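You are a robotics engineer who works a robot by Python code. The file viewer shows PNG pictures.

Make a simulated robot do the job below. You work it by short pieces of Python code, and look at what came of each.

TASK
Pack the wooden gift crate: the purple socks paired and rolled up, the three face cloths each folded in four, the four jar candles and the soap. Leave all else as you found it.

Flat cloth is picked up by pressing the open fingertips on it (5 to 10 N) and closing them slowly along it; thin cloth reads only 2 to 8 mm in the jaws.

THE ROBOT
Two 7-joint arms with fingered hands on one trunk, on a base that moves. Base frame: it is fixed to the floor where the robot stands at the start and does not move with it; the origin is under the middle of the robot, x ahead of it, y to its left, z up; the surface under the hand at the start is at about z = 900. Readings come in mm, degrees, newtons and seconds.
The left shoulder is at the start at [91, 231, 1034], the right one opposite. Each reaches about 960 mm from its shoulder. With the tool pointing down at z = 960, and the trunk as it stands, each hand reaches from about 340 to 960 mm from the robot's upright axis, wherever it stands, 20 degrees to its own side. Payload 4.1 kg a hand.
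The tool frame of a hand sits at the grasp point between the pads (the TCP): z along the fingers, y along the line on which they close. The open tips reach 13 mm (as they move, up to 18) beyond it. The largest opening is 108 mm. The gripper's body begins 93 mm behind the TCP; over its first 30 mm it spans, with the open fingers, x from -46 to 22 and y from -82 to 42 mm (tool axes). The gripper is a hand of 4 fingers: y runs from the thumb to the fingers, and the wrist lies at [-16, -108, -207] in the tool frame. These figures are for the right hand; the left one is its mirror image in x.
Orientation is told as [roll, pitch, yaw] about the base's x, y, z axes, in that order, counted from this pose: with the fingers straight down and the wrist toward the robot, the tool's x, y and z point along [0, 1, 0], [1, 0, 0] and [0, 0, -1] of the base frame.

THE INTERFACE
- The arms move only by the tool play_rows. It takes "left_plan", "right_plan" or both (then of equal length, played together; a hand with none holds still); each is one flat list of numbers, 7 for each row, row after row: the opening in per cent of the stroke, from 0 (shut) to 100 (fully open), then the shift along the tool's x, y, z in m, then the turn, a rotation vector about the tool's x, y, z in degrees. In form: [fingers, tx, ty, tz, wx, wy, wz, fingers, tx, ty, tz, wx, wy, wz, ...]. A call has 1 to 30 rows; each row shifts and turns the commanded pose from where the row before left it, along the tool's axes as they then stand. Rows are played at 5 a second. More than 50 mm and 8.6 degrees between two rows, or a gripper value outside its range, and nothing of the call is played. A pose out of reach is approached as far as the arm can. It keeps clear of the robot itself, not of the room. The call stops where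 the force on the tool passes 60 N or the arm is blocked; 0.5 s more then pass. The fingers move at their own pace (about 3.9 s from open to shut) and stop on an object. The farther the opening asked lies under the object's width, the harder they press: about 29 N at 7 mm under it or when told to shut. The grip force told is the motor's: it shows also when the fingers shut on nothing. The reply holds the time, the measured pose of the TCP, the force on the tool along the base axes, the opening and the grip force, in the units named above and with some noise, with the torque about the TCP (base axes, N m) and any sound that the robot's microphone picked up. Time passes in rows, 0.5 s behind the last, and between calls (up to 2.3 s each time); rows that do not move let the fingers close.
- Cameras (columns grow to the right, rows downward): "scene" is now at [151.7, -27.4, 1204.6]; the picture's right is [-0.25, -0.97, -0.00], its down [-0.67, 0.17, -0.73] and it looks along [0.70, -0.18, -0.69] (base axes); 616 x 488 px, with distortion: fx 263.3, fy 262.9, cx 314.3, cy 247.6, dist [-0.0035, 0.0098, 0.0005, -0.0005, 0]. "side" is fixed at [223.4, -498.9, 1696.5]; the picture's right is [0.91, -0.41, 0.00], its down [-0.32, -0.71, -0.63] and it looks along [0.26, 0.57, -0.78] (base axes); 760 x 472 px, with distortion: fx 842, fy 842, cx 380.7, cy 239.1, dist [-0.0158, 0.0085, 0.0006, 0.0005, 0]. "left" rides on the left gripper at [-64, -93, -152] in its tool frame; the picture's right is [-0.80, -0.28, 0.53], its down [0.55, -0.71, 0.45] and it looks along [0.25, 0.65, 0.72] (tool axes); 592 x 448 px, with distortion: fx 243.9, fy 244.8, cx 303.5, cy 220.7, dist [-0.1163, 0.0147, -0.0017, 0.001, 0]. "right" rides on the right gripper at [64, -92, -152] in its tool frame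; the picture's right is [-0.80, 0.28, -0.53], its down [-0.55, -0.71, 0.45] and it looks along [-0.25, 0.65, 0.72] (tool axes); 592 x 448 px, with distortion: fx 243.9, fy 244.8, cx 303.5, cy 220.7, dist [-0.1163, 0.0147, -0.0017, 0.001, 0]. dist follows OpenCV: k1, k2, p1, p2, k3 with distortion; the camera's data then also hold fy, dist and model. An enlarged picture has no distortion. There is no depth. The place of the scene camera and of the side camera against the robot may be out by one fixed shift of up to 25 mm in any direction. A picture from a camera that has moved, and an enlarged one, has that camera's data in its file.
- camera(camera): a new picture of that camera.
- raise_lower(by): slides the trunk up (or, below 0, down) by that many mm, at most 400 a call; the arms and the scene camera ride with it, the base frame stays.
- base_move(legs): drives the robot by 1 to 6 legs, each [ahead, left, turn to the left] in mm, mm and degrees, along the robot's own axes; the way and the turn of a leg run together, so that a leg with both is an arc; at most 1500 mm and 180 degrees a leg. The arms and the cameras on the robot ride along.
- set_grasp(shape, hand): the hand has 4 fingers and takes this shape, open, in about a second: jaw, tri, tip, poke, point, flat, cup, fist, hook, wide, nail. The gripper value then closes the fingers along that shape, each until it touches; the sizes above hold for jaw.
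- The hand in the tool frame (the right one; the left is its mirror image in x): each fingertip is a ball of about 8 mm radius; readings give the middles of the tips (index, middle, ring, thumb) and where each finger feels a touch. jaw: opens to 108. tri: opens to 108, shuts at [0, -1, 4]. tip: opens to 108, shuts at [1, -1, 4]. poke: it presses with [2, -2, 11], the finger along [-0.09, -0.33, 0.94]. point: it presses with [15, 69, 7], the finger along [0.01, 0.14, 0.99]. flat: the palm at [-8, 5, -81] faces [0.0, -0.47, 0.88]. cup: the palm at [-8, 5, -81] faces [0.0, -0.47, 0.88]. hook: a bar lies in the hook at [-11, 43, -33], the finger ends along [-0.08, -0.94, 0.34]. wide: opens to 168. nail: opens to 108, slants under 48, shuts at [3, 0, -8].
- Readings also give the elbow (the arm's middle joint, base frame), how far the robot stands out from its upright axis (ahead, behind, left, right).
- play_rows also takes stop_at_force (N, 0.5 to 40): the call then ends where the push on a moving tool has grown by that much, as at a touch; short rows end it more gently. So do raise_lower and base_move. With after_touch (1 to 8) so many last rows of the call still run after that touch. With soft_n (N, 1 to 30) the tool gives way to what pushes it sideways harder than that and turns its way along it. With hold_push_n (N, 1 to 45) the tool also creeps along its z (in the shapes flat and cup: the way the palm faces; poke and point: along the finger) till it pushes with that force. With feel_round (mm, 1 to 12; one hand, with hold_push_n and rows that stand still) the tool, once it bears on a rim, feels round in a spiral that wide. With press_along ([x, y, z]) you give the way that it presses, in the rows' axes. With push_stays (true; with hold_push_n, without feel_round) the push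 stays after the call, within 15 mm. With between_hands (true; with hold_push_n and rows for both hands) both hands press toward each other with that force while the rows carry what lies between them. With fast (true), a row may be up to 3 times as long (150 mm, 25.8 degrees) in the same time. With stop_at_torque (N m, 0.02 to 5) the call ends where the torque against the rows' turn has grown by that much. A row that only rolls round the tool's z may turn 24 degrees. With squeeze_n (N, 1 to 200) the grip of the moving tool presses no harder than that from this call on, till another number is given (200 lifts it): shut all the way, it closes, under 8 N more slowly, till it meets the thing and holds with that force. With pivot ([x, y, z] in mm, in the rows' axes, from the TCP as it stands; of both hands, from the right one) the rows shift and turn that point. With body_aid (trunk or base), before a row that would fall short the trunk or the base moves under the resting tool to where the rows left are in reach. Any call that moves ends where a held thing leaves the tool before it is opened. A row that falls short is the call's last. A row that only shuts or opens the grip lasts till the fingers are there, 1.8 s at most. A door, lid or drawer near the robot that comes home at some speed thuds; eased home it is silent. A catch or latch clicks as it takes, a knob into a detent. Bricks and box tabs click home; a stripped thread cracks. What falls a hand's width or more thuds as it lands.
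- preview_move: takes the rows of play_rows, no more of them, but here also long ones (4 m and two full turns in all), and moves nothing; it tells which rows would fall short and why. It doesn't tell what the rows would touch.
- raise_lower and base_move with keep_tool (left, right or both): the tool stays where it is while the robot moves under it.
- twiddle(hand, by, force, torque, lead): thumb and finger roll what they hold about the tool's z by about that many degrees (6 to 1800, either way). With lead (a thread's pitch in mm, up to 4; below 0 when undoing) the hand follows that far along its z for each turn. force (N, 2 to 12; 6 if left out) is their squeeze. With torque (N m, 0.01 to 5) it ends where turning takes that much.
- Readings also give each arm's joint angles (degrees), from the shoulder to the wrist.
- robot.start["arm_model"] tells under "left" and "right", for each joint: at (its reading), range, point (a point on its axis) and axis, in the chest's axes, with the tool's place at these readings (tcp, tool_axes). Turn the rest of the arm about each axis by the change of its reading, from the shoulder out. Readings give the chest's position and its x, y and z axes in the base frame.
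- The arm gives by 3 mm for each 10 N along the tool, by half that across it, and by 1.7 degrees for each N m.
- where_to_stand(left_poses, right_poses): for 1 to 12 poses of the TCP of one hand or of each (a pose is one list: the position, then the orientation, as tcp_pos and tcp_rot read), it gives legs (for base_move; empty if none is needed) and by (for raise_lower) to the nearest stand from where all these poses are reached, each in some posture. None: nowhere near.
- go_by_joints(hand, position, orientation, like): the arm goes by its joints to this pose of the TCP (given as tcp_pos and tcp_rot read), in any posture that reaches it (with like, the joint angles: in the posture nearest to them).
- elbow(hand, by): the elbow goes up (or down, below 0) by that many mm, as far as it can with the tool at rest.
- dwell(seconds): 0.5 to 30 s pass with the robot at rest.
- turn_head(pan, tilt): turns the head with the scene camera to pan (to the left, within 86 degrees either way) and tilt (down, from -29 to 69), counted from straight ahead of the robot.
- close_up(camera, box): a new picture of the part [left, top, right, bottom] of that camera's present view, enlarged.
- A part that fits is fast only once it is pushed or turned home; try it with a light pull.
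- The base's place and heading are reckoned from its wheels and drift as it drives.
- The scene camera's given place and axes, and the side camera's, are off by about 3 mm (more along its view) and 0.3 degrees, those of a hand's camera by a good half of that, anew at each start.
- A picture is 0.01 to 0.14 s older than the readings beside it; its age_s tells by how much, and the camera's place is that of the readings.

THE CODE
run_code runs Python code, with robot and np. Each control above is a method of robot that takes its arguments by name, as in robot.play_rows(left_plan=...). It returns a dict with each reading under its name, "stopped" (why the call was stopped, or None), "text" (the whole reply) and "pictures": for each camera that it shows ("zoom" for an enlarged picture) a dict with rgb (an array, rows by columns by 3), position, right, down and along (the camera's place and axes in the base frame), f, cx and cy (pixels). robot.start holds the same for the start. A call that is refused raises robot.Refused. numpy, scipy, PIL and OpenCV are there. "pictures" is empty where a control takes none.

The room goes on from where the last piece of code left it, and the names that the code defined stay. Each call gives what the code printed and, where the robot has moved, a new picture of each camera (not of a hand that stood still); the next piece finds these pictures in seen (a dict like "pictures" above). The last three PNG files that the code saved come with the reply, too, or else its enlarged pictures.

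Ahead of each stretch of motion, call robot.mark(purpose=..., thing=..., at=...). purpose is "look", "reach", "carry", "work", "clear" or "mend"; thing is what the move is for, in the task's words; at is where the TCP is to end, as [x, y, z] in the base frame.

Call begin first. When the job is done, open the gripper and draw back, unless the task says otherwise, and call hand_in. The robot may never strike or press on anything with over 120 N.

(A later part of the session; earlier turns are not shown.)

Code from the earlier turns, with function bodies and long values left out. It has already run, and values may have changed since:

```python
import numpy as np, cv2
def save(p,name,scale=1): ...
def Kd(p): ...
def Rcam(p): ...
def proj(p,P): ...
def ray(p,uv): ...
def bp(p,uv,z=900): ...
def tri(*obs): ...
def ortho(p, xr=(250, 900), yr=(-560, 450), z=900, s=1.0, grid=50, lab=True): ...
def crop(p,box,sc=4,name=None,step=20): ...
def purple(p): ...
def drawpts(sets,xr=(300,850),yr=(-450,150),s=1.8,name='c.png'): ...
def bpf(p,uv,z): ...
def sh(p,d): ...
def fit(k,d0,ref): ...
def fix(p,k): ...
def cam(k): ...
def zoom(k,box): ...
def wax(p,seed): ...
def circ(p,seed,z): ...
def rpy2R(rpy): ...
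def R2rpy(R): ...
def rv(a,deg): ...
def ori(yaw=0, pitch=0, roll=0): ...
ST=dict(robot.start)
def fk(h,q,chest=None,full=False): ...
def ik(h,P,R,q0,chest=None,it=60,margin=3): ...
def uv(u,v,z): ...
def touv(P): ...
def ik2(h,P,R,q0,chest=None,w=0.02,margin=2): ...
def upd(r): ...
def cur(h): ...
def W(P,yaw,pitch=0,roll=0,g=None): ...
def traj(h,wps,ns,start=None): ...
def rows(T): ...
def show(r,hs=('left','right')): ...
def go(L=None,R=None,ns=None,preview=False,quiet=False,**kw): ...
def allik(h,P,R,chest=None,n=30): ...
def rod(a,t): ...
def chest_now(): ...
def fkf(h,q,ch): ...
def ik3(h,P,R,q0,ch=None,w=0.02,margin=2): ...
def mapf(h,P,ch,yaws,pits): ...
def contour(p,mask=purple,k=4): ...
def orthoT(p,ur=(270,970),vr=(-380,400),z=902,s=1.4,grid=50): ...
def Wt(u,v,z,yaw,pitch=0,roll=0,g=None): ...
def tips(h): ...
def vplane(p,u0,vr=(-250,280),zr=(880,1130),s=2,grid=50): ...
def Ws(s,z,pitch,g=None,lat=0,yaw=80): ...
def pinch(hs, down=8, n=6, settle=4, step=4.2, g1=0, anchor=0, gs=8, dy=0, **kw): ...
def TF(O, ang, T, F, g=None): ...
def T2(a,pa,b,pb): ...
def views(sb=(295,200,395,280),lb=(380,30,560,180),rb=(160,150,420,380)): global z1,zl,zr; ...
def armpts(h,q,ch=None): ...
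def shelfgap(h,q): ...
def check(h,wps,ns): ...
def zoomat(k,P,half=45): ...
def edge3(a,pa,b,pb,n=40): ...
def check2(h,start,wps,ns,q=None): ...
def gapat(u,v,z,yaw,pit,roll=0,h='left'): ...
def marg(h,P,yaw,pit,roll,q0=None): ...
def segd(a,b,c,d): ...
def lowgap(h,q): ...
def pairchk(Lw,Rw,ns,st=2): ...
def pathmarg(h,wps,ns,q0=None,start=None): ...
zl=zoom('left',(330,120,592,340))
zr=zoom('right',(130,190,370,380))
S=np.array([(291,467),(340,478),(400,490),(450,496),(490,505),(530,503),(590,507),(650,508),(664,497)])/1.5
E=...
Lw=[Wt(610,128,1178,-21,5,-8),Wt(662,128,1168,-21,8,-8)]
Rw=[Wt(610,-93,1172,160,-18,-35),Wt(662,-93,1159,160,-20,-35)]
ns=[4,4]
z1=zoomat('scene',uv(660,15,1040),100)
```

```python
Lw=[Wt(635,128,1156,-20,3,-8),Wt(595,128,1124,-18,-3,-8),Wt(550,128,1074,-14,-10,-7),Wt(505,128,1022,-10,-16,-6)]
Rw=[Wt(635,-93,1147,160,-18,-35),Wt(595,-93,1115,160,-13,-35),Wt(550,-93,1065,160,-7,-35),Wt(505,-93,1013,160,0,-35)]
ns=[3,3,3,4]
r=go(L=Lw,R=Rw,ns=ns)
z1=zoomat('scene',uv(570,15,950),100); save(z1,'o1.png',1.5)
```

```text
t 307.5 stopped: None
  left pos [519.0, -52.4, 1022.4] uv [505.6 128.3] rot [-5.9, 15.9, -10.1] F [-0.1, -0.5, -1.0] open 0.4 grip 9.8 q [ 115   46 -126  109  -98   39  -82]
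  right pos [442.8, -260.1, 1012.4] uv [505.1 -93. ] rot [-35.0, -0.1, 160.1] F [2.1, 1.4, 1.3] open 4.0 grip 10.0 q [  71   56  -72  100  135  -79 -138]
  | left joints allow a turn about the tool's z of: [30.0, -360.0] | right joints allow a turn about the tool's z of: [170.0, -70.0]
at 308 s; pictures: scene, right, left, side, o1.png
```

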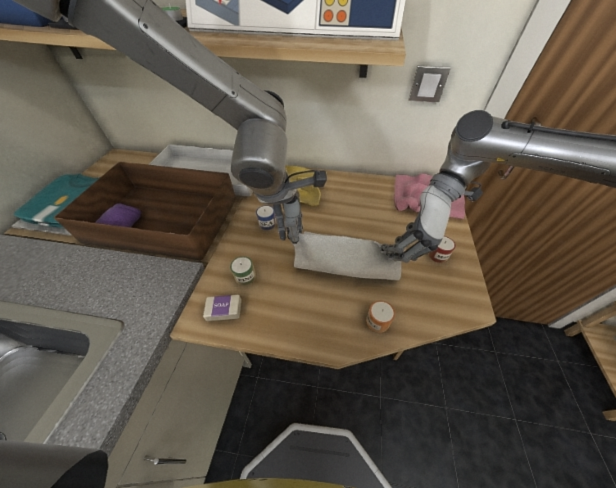

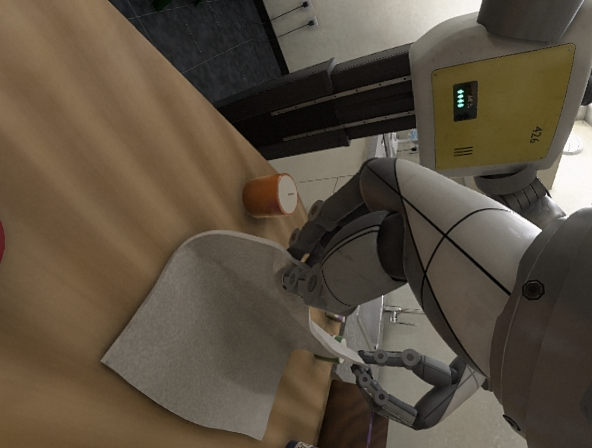

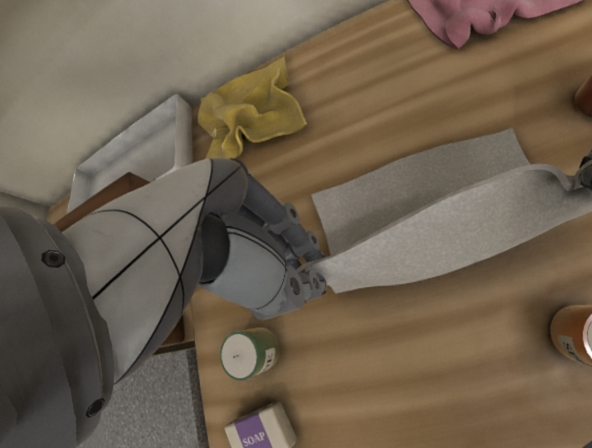

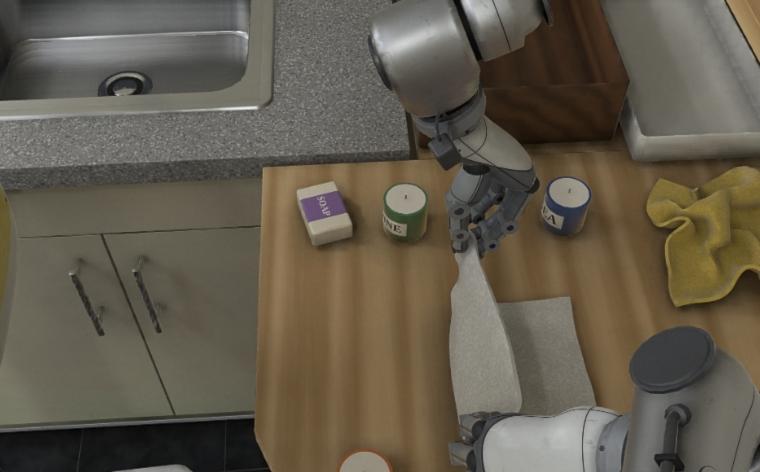

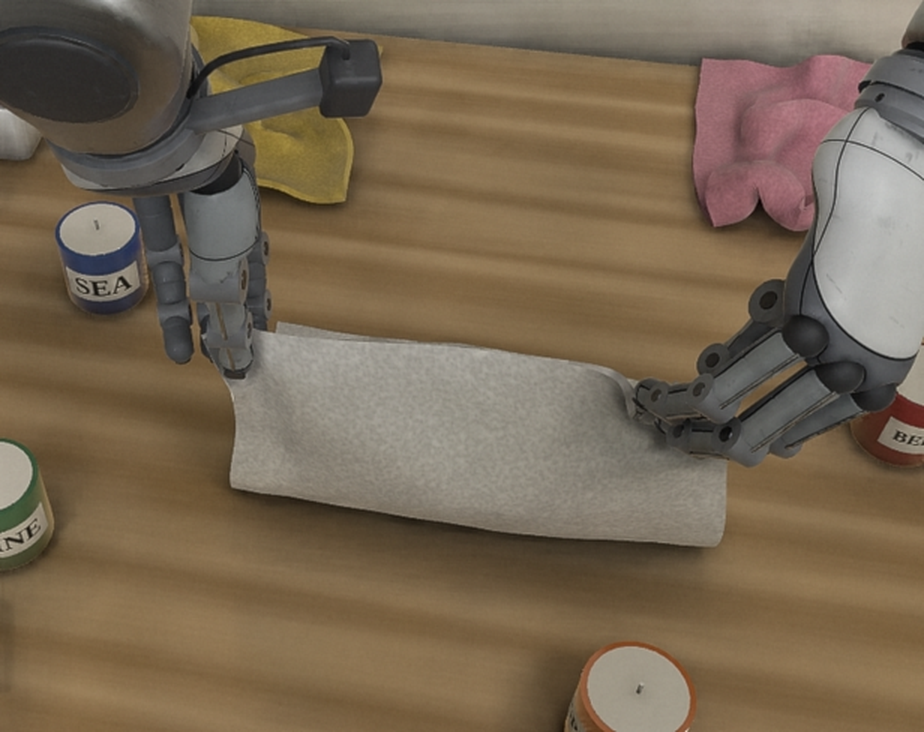

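```python
s=cam('scene'); d=cam('side'); l=cam('left'); r_=cam('right')
print('far-left',T2(d,(570,296),l,(312,195)),T2(d,(570,296),r_,(262,440)))
print('far-right',T2(l,(513,128),r_,(101,361)))
print('left edge',touv(bp(d,(497,304),904)),touv(bp(l,(331,255),904)))
print('right edge',touv(bp(r_,(168,268),905)),touv(bp(l,(530,163),904)))
za=zoomat('side',ST['left_tcp_pos'],50); save(za,'o1.png',1.2)
zb=zoomat('scene',ST['right_tcp_pos'],25); save(zb,'o2.png',1.3)
zc=zoom('right',(250,220,400,400)); save(zc,'o3.png',1.4)
print(tips('left'),tips('right'))
```

```text
far-left ([627.9, 131.4, 907.1], [1.4, 1.4]) ([630.7, 135.4, 902.7], [0.1, 0.1])
far-right ([608.3, -128.4, 911.1], [2.0, 2.0])
left edge [[546.9 129.9 904. ]] [[539.7 130.1 904. ]]
right edge [[ 529.3 -122.   905. ]] [[ 560.3 -125.5  904. ]]
[[ 513.9  119.9 1016.3]
 [ 508.4  138.5 1017. ]
 [ 501.4  154.5 1019.5]
 [ 496.4  125.7 1022.2]] [[ 496.4  -98.5 1004.1]
 [ 497.4  -84.  1015.1]
 [ 500.   -70.9 1028.5]
 [ 512.   -92.9 1010.1]]
at 308 s; pictures: o1.png, o2.png, o3.png
```

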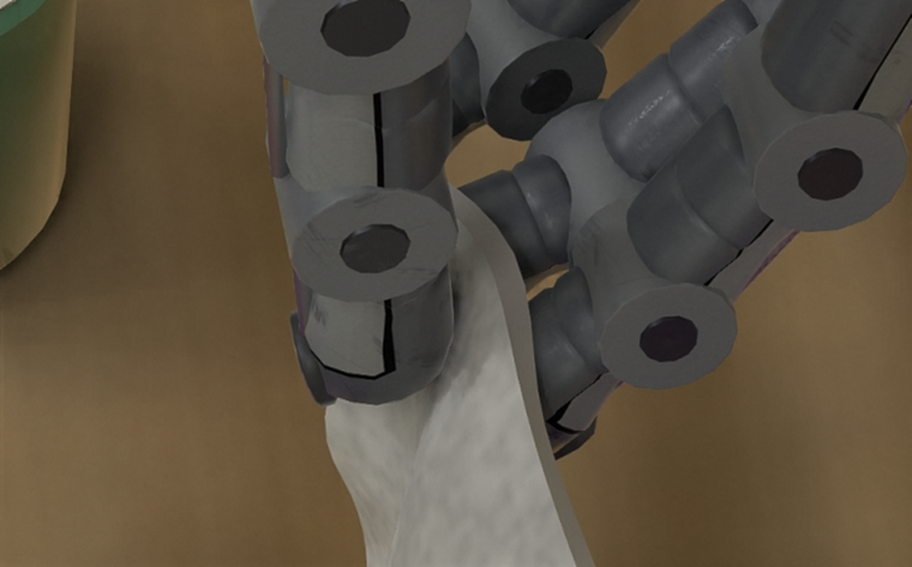

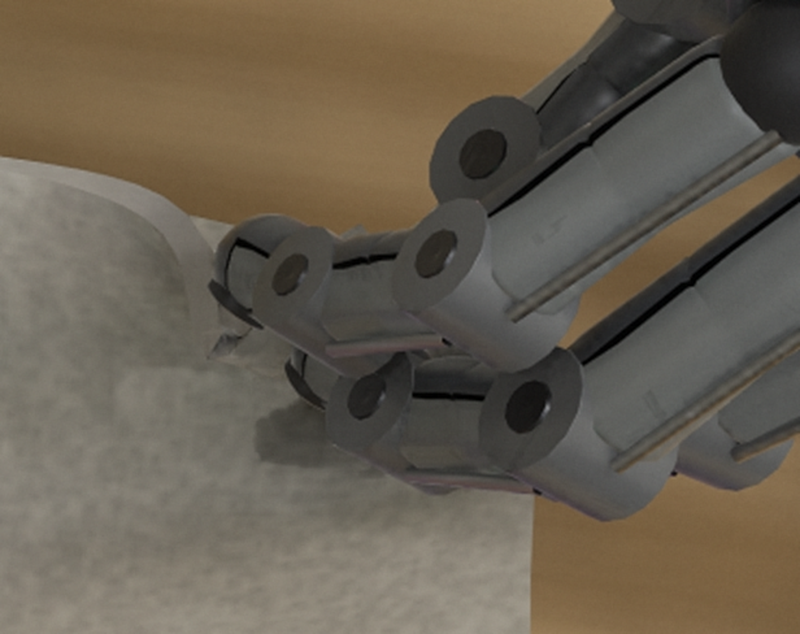

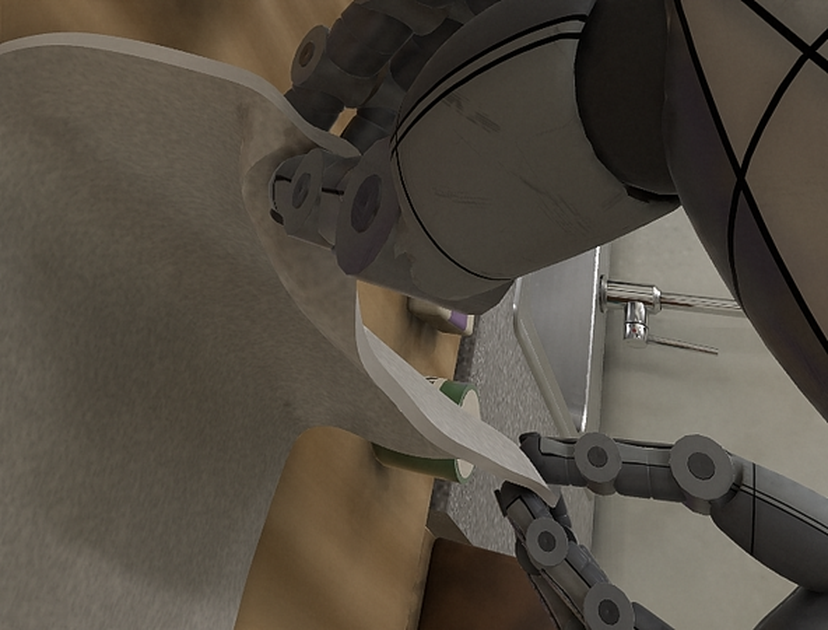

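```python
Lw=[Wt(548,125,1010,-16,-18,-6),Wt(593,121,972,-21,-23,-5),Wt(614,119,930,-24,-26,-4)]
Rw=[Wt(536,-97,1003,158,0,-35),Wt(574,-103,970,156,2,-35),Wt(591,-106,935,155,4,-33)]
ns=[3,3,3]
go(L=Lw,R=Rw,ns=ns,preview=True); pairchk(Lw,Rw,ns,3)
robot.mark(purpose='work',thing='white face cloth',at=uv(614,119,930).tolist())
r=go(L=Lw,R=Rw,ns=ns)
z1=zoomat('scene',uv(570,5,920),80); save(z1,'o1.png',1.6)
```

```text
left max step 21.5 max turn 2.7
right max step 18.8 max turn 1.3
every row is in reach
left fingertips at the last pose, as now bent (base frame): [[619.0, -108.0, 922.0], [625.0, -90.0, 923.0], [629.0, -73.0, 928.0], [609.0, -95.0, 931.0]]
right fingertips at the last pose, as now bent (base frame): [[509.0, -304.0, 928.0], [516.0, -291.0, 938.0], [525.0, -280.0, 951.0], [525.0, -305.0, 933.0]]
0 arms 212 | shelf 110 114 | low ('pine', 167) ('berry', 116)
3 arms 212 | shelf 65 104 | low ('pine', 168) ('berry', 102)
6 arms 212 | shelf 47 108 | low ('sea', 127) ('berry', 66)
9 arms 204 | shelf 73 125 | low ('sea', 92) ('berry', 38)
t 310.0 stopped: None
  left pos [617.1, -97.8, 929.5] uv [613.3 119.2] rot [-4.1, 26.0, -23.7] F [0.9, 0.1, 0.6] open 0.0 grip 9.7 q [  93   36 -116   72  -72   44 -138]
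  right pos [518.8, -301.7, 935.2] uv [ 590.7 -106.1] rot [-32.9, -3.9, 154.8] F [1.4, 1.4, -0.2] open 4.0 grip 10.0 q [  68   43  -72   70  132  -88 -148]
  | left joints allow a turn about the tool's z of: [20.0, -100.0] | right joints allow a turn about the tool's z of: [170.0, -50.0]
at 310 s; pictures: scene, right, left, side, o1.png
```

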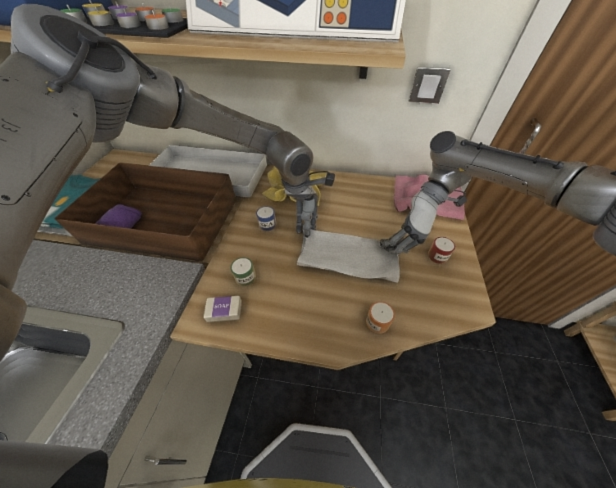

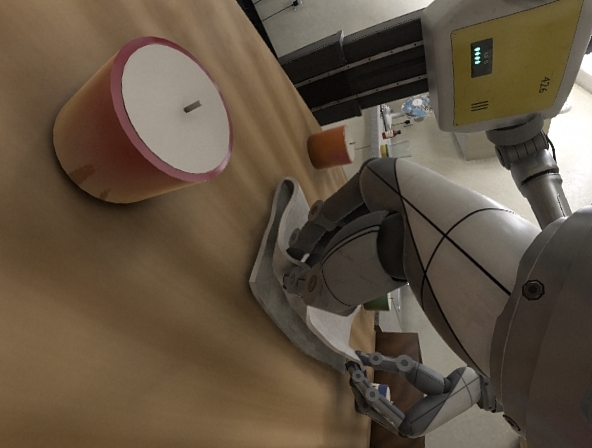

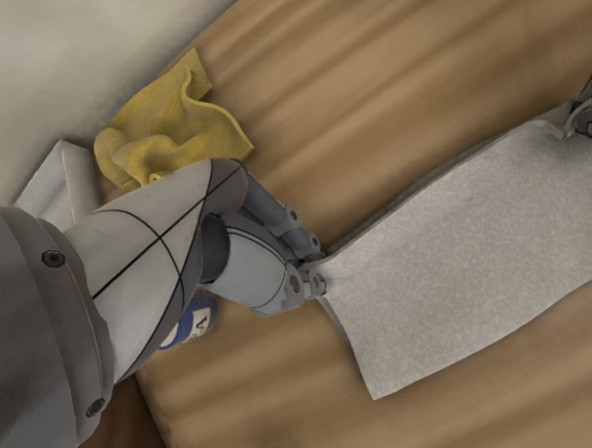

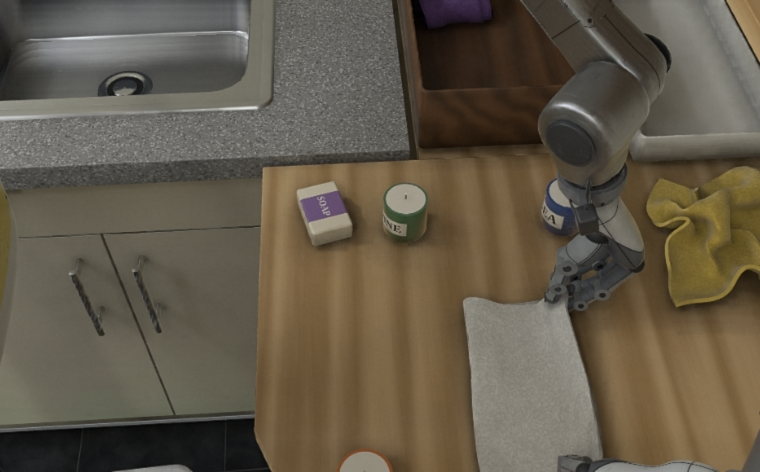

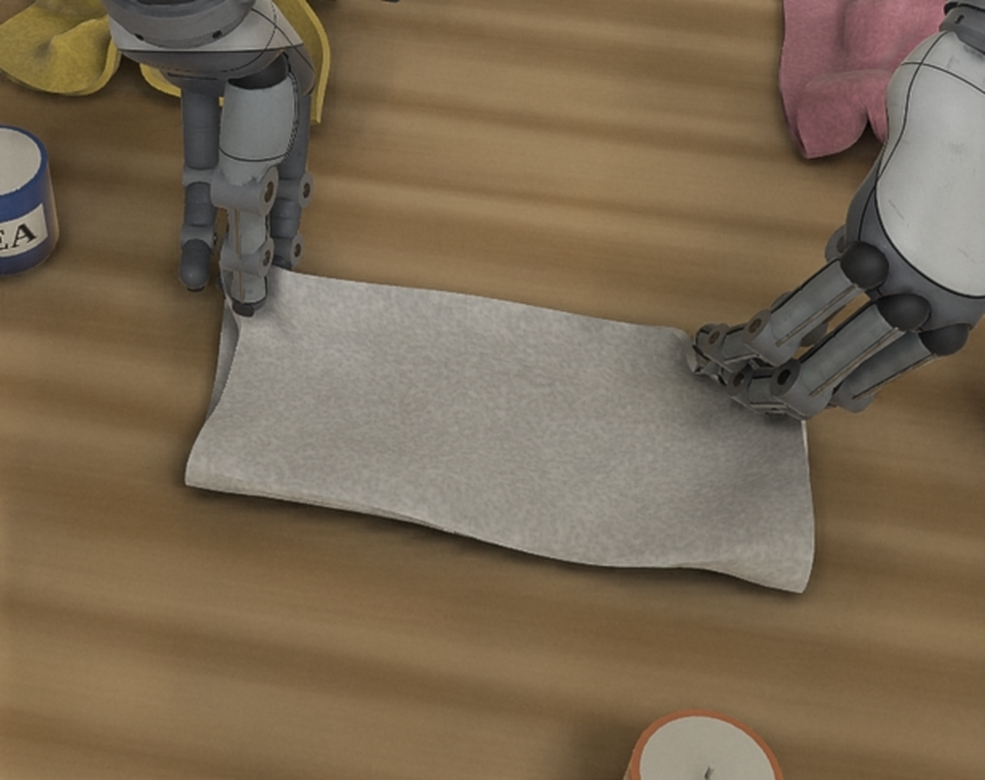

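```python
Lw=[Wt(620,119,930,-24,-20,-4,g=12),Wt(634,118,930,-24,-10,-4,g=38),Wt(634,130,965,-22,-6,-2,g=46),Wt(600,220,1030,-15,0,0,g=60),Wt(570,280,1050,-10,0,0,g=70)]
Rw=[Wt(598,-107,935,155,4,-33,g=12),Wt(613,-108,936,155,2,-31,g=40),Wt(612,-110,968,146,0,-24,g=42),Wt(580,-108,985,105,0,-10,g=38),Wt(550,-108,955,70,1.5,0,g=37)]
ns=[3,5,3,6,6]
go(L=Lw,R=Rw,ns=ns,preview=True); pairchk(Lw,Rw,ns,4)
robot.mark(purpose='clear',thing='white face cloth',at=uv(550,-108,955).tolist())
r=go(L=Lw,R=Rw,ns=ns)
z1=zoomat('scene',uv(560,5,920),80); save(z1,'o1.png',1.6)
```

```text
left max step 22.7 max turn 2.5
right max step 14.3 max turn 8.1
every row is in reach
left fingertips at the last pose, as now bent (base frame): [[637.0, 58.0, 1045.0], [639.0, 77.0, 1046.0], [638.0, 94.0, 1050.0], [623.0, 69.0, 1046.0]]
right fingertips at the last pose, as now bent (base frame): [[474.0, -280.0, 951.0], [491.0, -286.0, 952.0], [507.0, -295.0, 955.0], [477.0, -296.0, 953.0]]
0 arms 203 | shelf 72 124 | low ('sea', 91) ('berry', 38)
4 arms 210 | shelf 75 124 | low ('sea', 93) ('berry', 41)
8 arms 209 | shelf 78 115 | low ('sea', 92) ('berry', 50)
12 arms 214 | shelf 53 83 | low ('sea', 123) ('berry', 89)
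16 arms 266 | shelf 75 109 | low ('sea', 154) ('berry', 106)
20 arms 316 | shelf 99 163 | low ('pine', 167) ('berry', 98)
23 arms 326 | shelf 111 194 | low ('pine', 171) ('berry', 87)
t 316.1 stopped: None
  left pos [632.4, 68.3, 1050.3] uv [570.9 280.5] rot [0.2, -0.1, -10.1] F [0.9, -1.6, -0.1] open 73.8 grip 0.0 q [ 112   63 -124  110 -119   44  -87]
  right pos [479.6, -290.7, 955.4] uv [ 550.1 -109.1] rot [-0.1, -1.6, 70.0] F [-0.6, 3.1, -2.8] open 40.3 grip 0.1 q [  85   60 -102  112  115  -26  -41]
  | left joints allow a turn about the tool's z of: [30.0, -320.0] | right joints allow a turn about the tool's z of: [10.0, -170.0]
at 316 s; pictures: scene, right, left, side, o1.png
```

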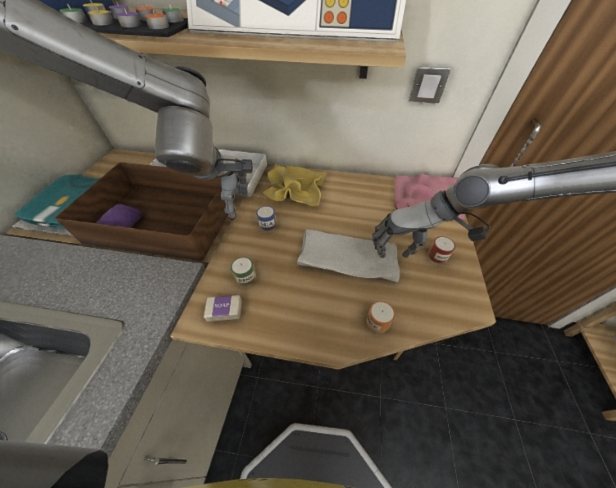

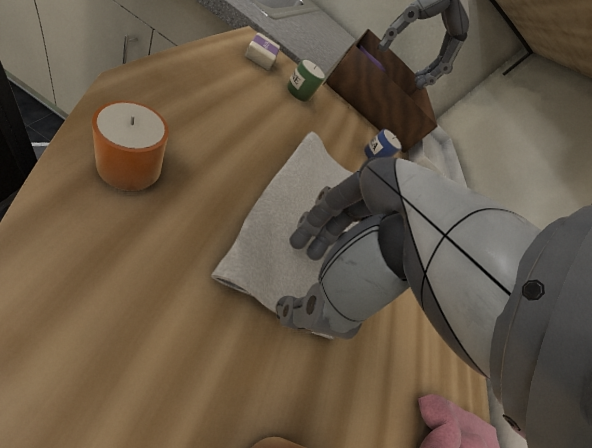

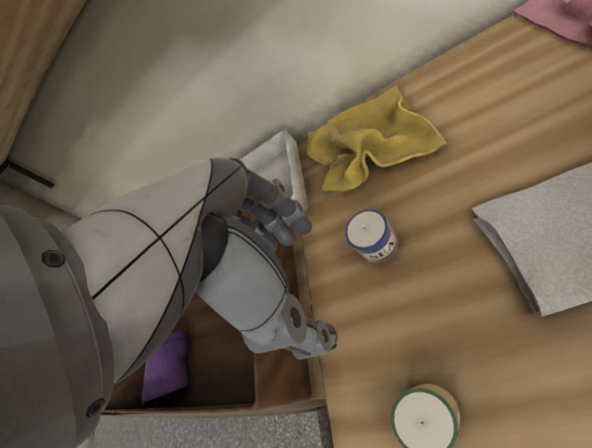

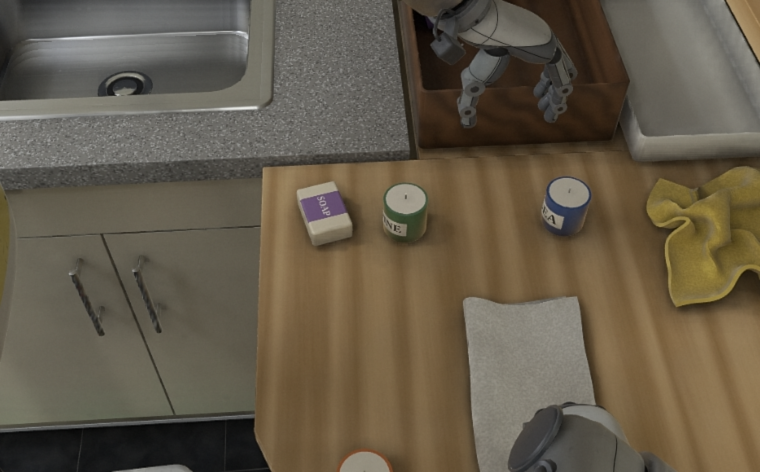

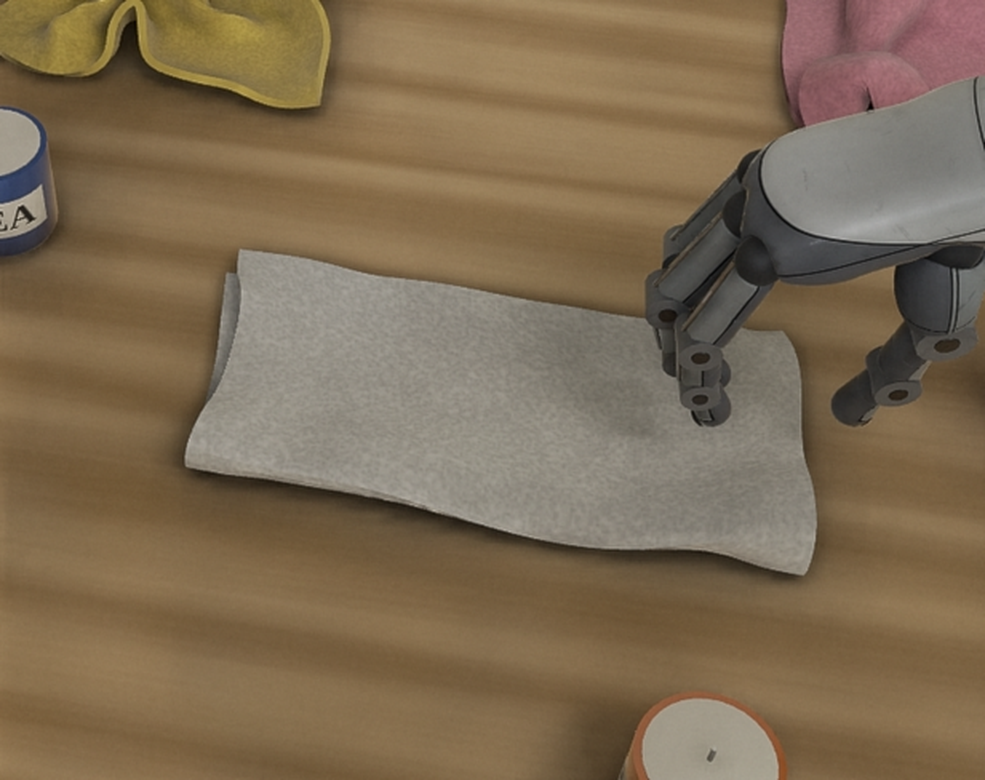

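```python
s=cam('scene'); d=cam('side'); l=cam('left'); r_=cam('right')
f=1.6
print('far-left top',T2(z1,(240/f,251/f),d,(577,296)),'near-left',T2(z1,(186/f,455/f),d,(465,300)))
print('near-right',T2(z1,(808/f,565/f),r_,(212,276)))
print('right edge',[touv(bp(z1,(x/f,y/f),911))[0].tolist() for x,y in [(783,333),(798,355),(802,420),(810,480),(816,520)]])
zr=zoom('right',(190,230,360,360)); save(zr,'o2.png',1.6)
save(orthoT(z1,(460,680),(-170,180),911,2.8),'o1.png')
print(tips('right'))
```

```text
far-left top ([636.0, 129.7, 909.6], [0.4, 0.4]) near-left ([510.0, 130.0, 915.5], [0.2, 0.2])
near-right ([498.8, -128.2, 909.6], [0.5, 0.5])
right edge [[622.4, -121.9, 911.0], [610.2, -128.0, 911.0], [573.1, -128.2, 911.0], [541.3, -130.2, 911.0], [521.1, -131.7, 911.0]]
[[ 542.1  -81.2  952. ]
 [ 559.6  -80.8  952.4]
 [ 576.3  -80.1  956.8]
 [ 553.1 -137.2  951.4]]
at 316 s; pictures: o2.png, o1.png
```

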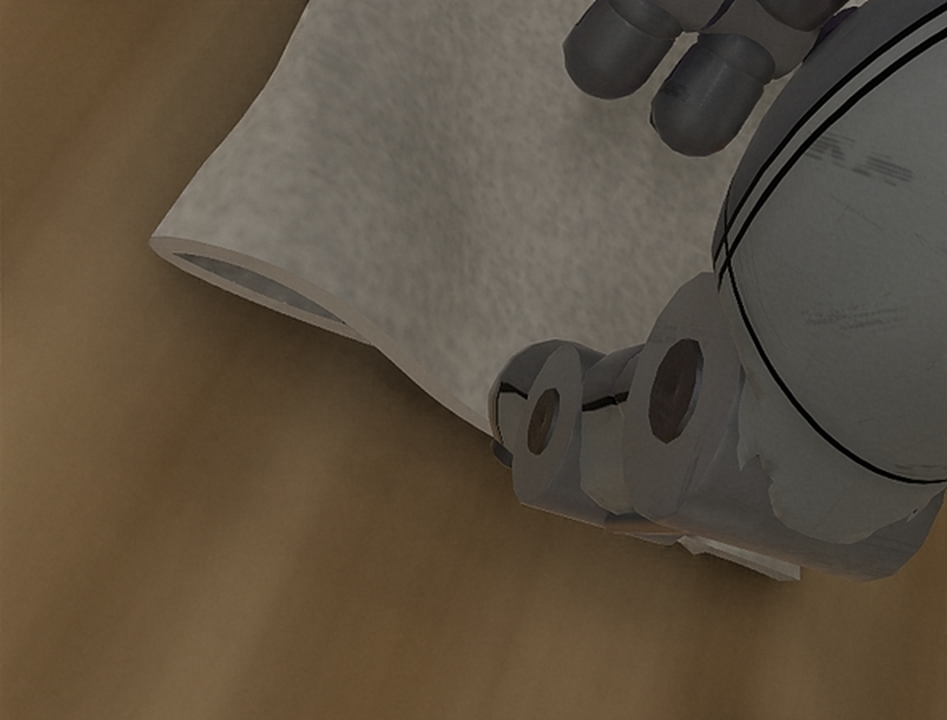

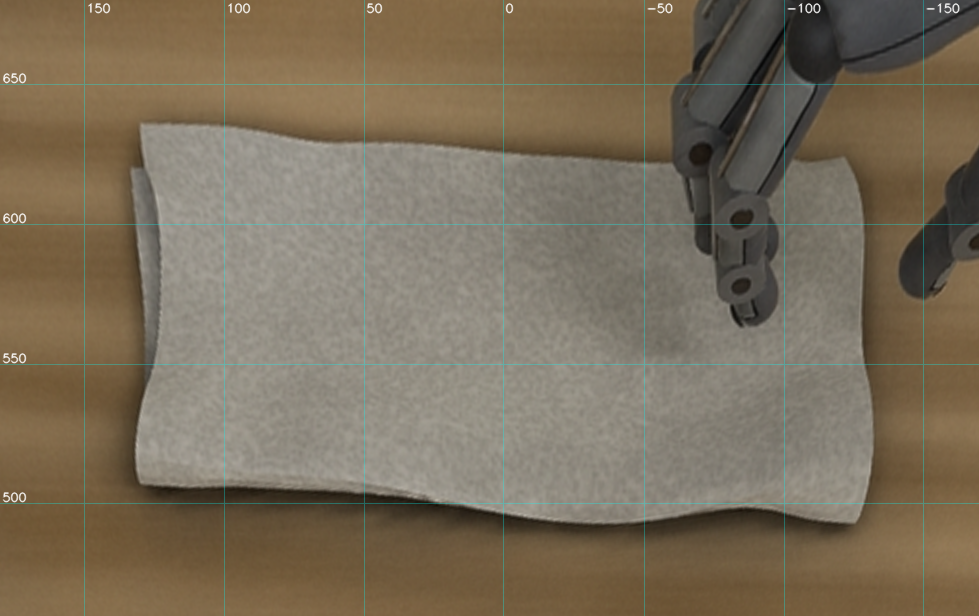

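```python
robot.mark(purpose='reach',thing='white face cloth',at=uv(558,-109,916).tolist())
r=go(R=[Wt(558,-109.5,920,70,9,0,g=37)],ns=[4],quiet=True)
print(tips('right'))
r=pinch(['right'],down=4,n=6,settle=2,anchor=1,gs=13,squeeze_n=11)
z1=zoomat('scene',uv(560,-100,920),35); save(z1,'o1.png',1.5)
zr=zoom('right',(170,200,380,360)); save(zr,'o2.png',1.6)
```

```text
[[ 549.3  -80.9  919.9]
 [ 566.8  -80.5  920.3]
 [ 583.5  -80.3  924.7]
 [ 560.5 -136.4  912.2]]
t 321.0 stopped: None
  right pos [492.3, -279.6, 915.0] uv [558.2 -94.4] rot [-0.1, -9.3, 70.1] F [0.0, 1.4, 5.8] open 12.8 grip 11.0 q [ 73  58 -92 105 122 -27 -55]
  | left_mean force: [0.77, -0.47, -0.46] | right_mean force: [-1.28, 1.11, 6.03] | right joints allow a turn about the tool's z of: [10.0, -160.0]
  tips right [[7.9, 11.2, 4.3], [-9.5, 14.5, 3.7], [-27.2, 9.6, 0.1], [1.0, -8.6, 1.3]] [[550.3, -82.6, 912.6], [567.7, -79.4, 913.7], [585.4, -84.8, 916.5], [557.3, -102.6, 912.3]]
at 321 s; pictures: scene, right, side, o1.png, o2.png
```

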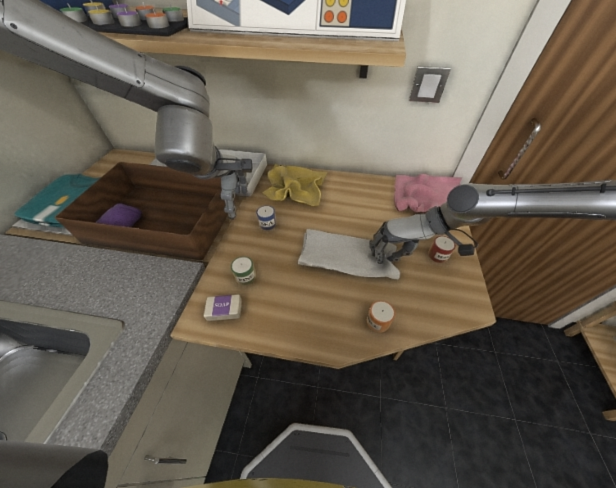

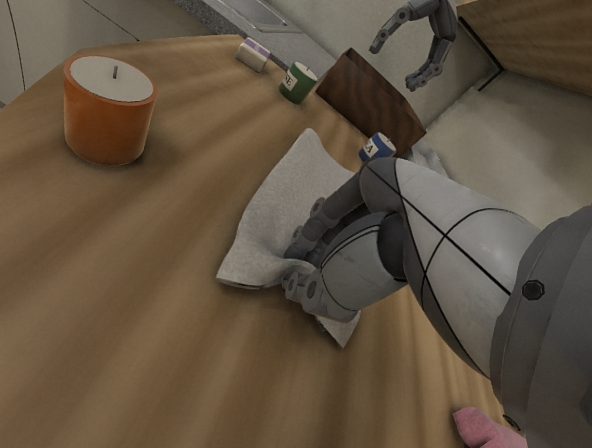

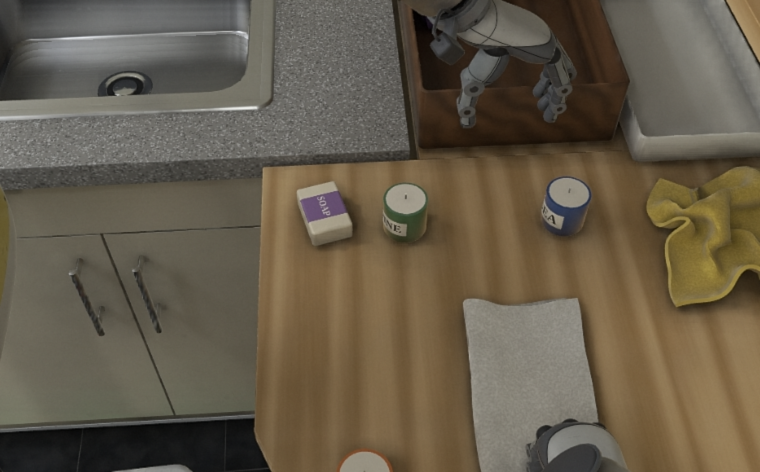

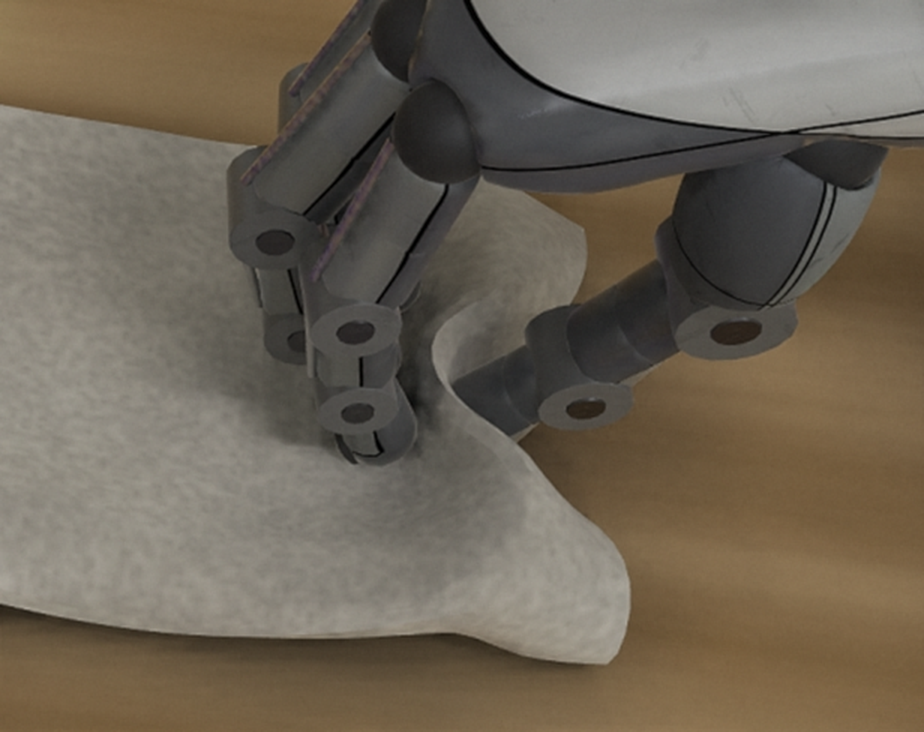

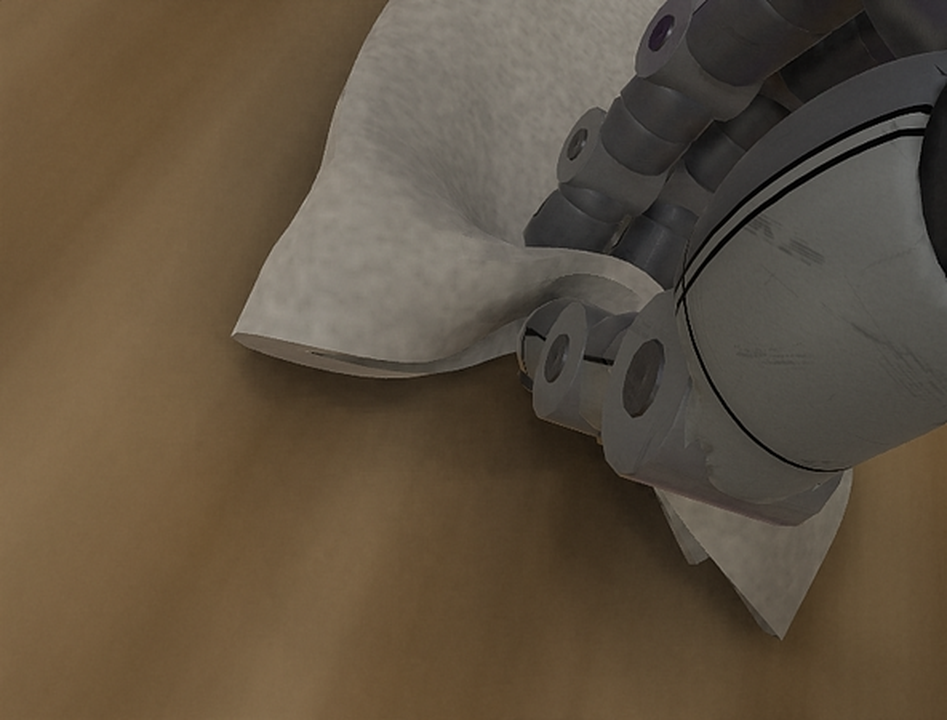

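```python
robot.mark(purpose='work',thing='white face cloth',at=uv(571,105,940).tolist())
r=go(R=[Wt(559,-82,958,70,6,0),Wt(562,-30,1003,69,-2,0)],ns=[4,4])
z1=zoomat('scene',uv(560,-20,950),60); save(z1,'o1.png',1.5)
zr=zoom('right',(130,200,400,420)); save(zr,'o2.png',1.6)
```

```text
t 323.1 stopped: None
  right pos [517.8, -220.6, 999.5] uv [562.  -30.2] rot [-0.1, 2.4, 69.1] F [-1.2, 2.3, -3.6] open 9.4 grip 10.2 q [  97   50 -108  110  111  -24  -25]
  | right joints allow a turn about the tool's z of: [0.0, -170.0]
at 323 s; pictures: scene, right, side, o1.png, o2.png
```

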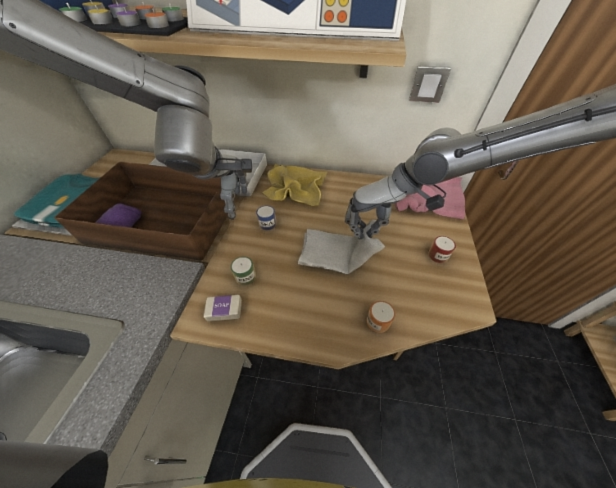

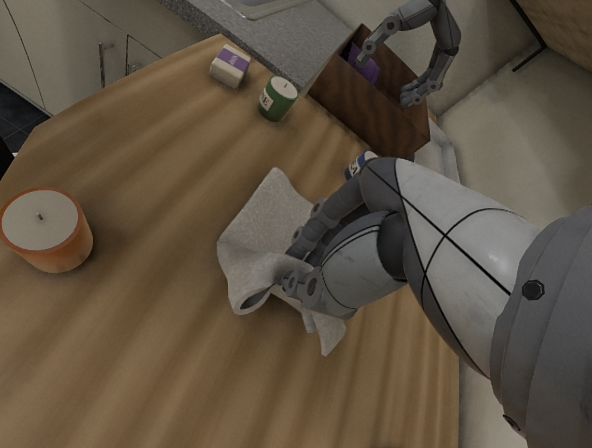

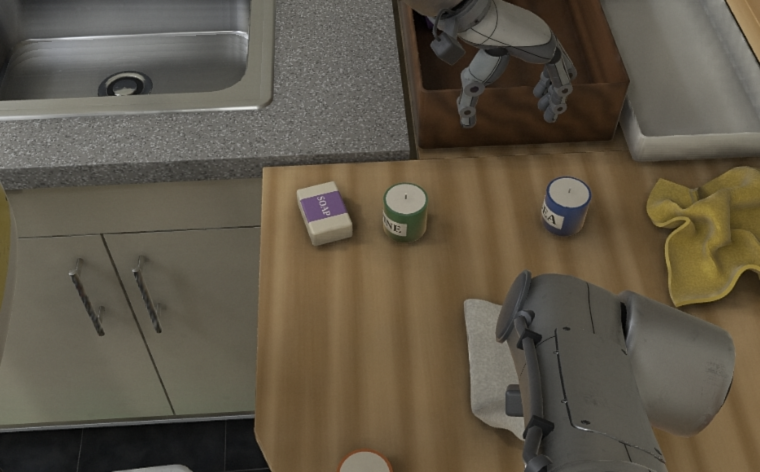

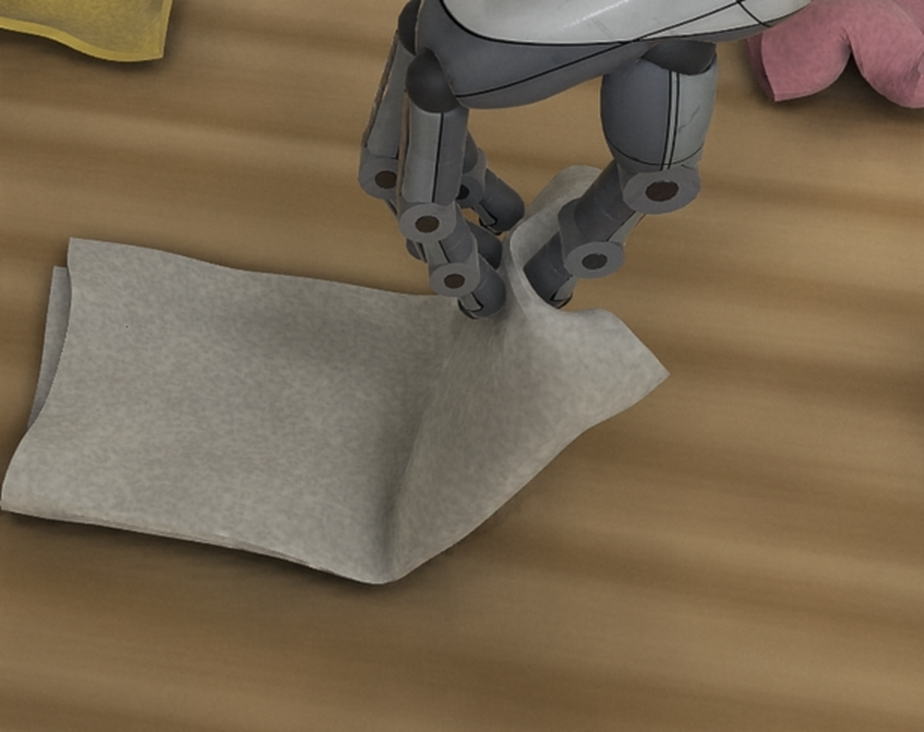

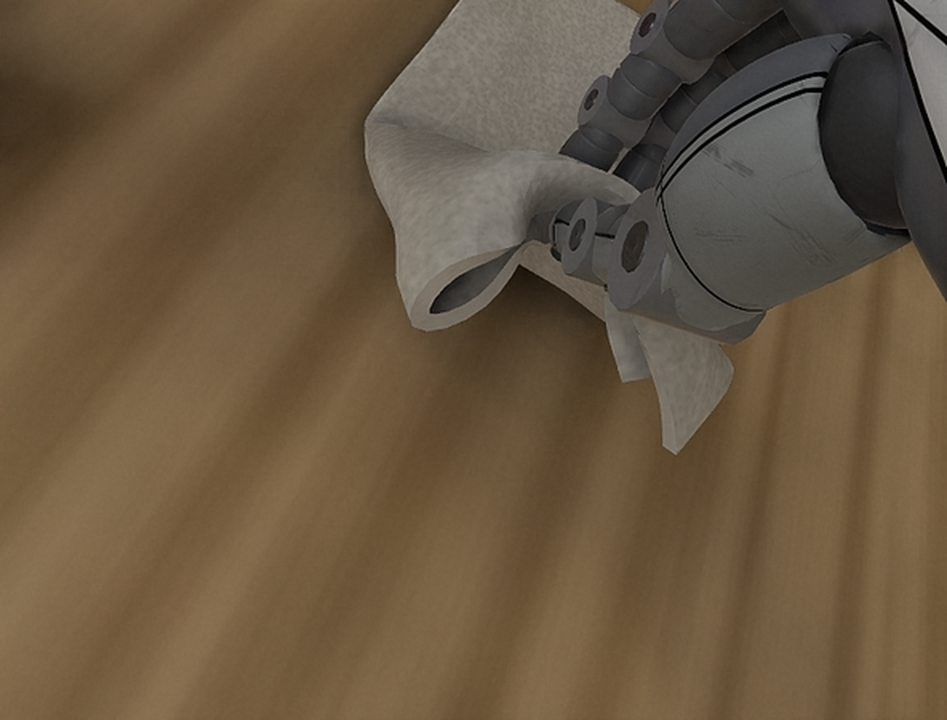

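```python
Rw=[Wt(565,25,1004,68,-14,0),Wt(569,80,974,67,-27,0),Wt(571,106,933,67,-36,0)]
Lw=[Wt(565,310,1055,-10,0,-8),Wt(562,345,1060,-10,0,-15),Wt(560,355,1060,-10,0,-18)]
ns=[3,4,4]
go(L=Lw,R=Rw,ns=ns,preview=True); pairchk(Lw,Rw,ns,2)
```

```text
left max step 12.4 max turn 3.5
right max step 23.2 max turn 4.8
every row is in reach
left fingertips at the last pose, as now bent (base frame): [[690.0, 124.0, 1059.0], [693.0, 142.0, 1053.0], [697.0, 159.0, 1052.0], [603.0, 153.0, 1056.0]]
right fingertips at the last pose, as now bent (base frame): [[568.0, -87.0, 925.0], [585.0, -93.0, 923.0], [600.0, -102.0, 928.0], [569.0, -104.0, 937.0]]
0 arms 248 | shelf 109 101 | low ('pine', 171) ('berry', 170)
2 arms 227 | shelf 117 65 | low ('pine', 175) ('table', 187)
4 arms 205 | shelf 126 56 | low ('pine', 183) ('table', 188)
6 arms 186 | shelf 133 63 | low ('pine', 192) ('table', 170)
8 arms 157 | shelf 139 76 | low ('pine', 196) ('sea', 138)
10 arms 129 | shelf 144 97 | low ('pine', 198) ('sea', 102)
11 arms 125 | shelf 145 102 | low ('pine', 199) ('sea', 95)
at 323 s; pictures: scene, side
```

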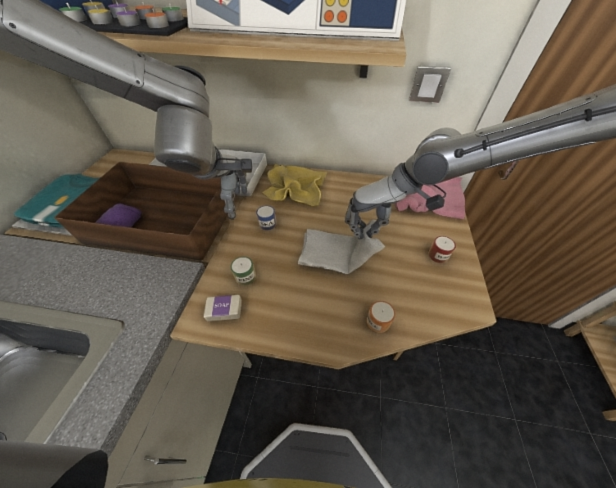

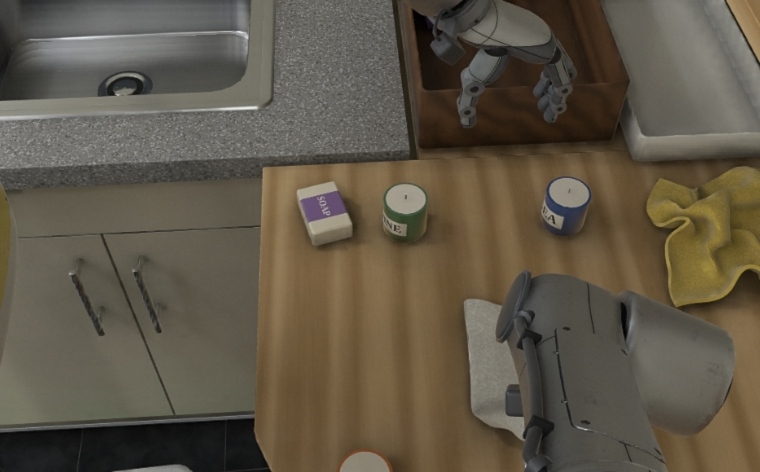

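```python
Lw=[Wt(568,300,1052,-10,0,-4),Wt(565,325,1055,-10,0,-9),Wt(565,330,1055,-10,0,-10)]
r=go(L=Lw,R=Rw,ns=ns)
z1=zoomat('scene',uv(565,60,920),55); save(z1,'o1.png',1.5)
zl=zoomat('left',uv(565,80,920),110); save(zl,'o2.png',1.5)
zr=zoom('right',(130,180,430,448)); save(zr,'o3.png',1.5)
```

```text
t 326.9 stopped: None
  left pos [643.4, 116.6, 1055.2] uv [564.7 329.6] rot [-10.4, 0.3, -10.1] F [-0.4, -0.6, -0.7] open 73.8 grip 0.0 q [ 107   77 -123  109 -114   32  -99]
  right pos [572.7, -95.9, 932.9] uv [571.  105.8] rot [0.2, 35.8, 67.0] F [-2.4, 2.4, -1.3] open 6.3 grip 11.0 q [ 102   10 -114   76  113  -51   -8]
  | left joints allow a turn about the tool's z of: [10.0, -360.0] | right joints allow a turn about the tool's z of: [30.0, -40.0]
at 327 s; pictures: scene, right, left, side, o1.png, o2.png, o3.png
```

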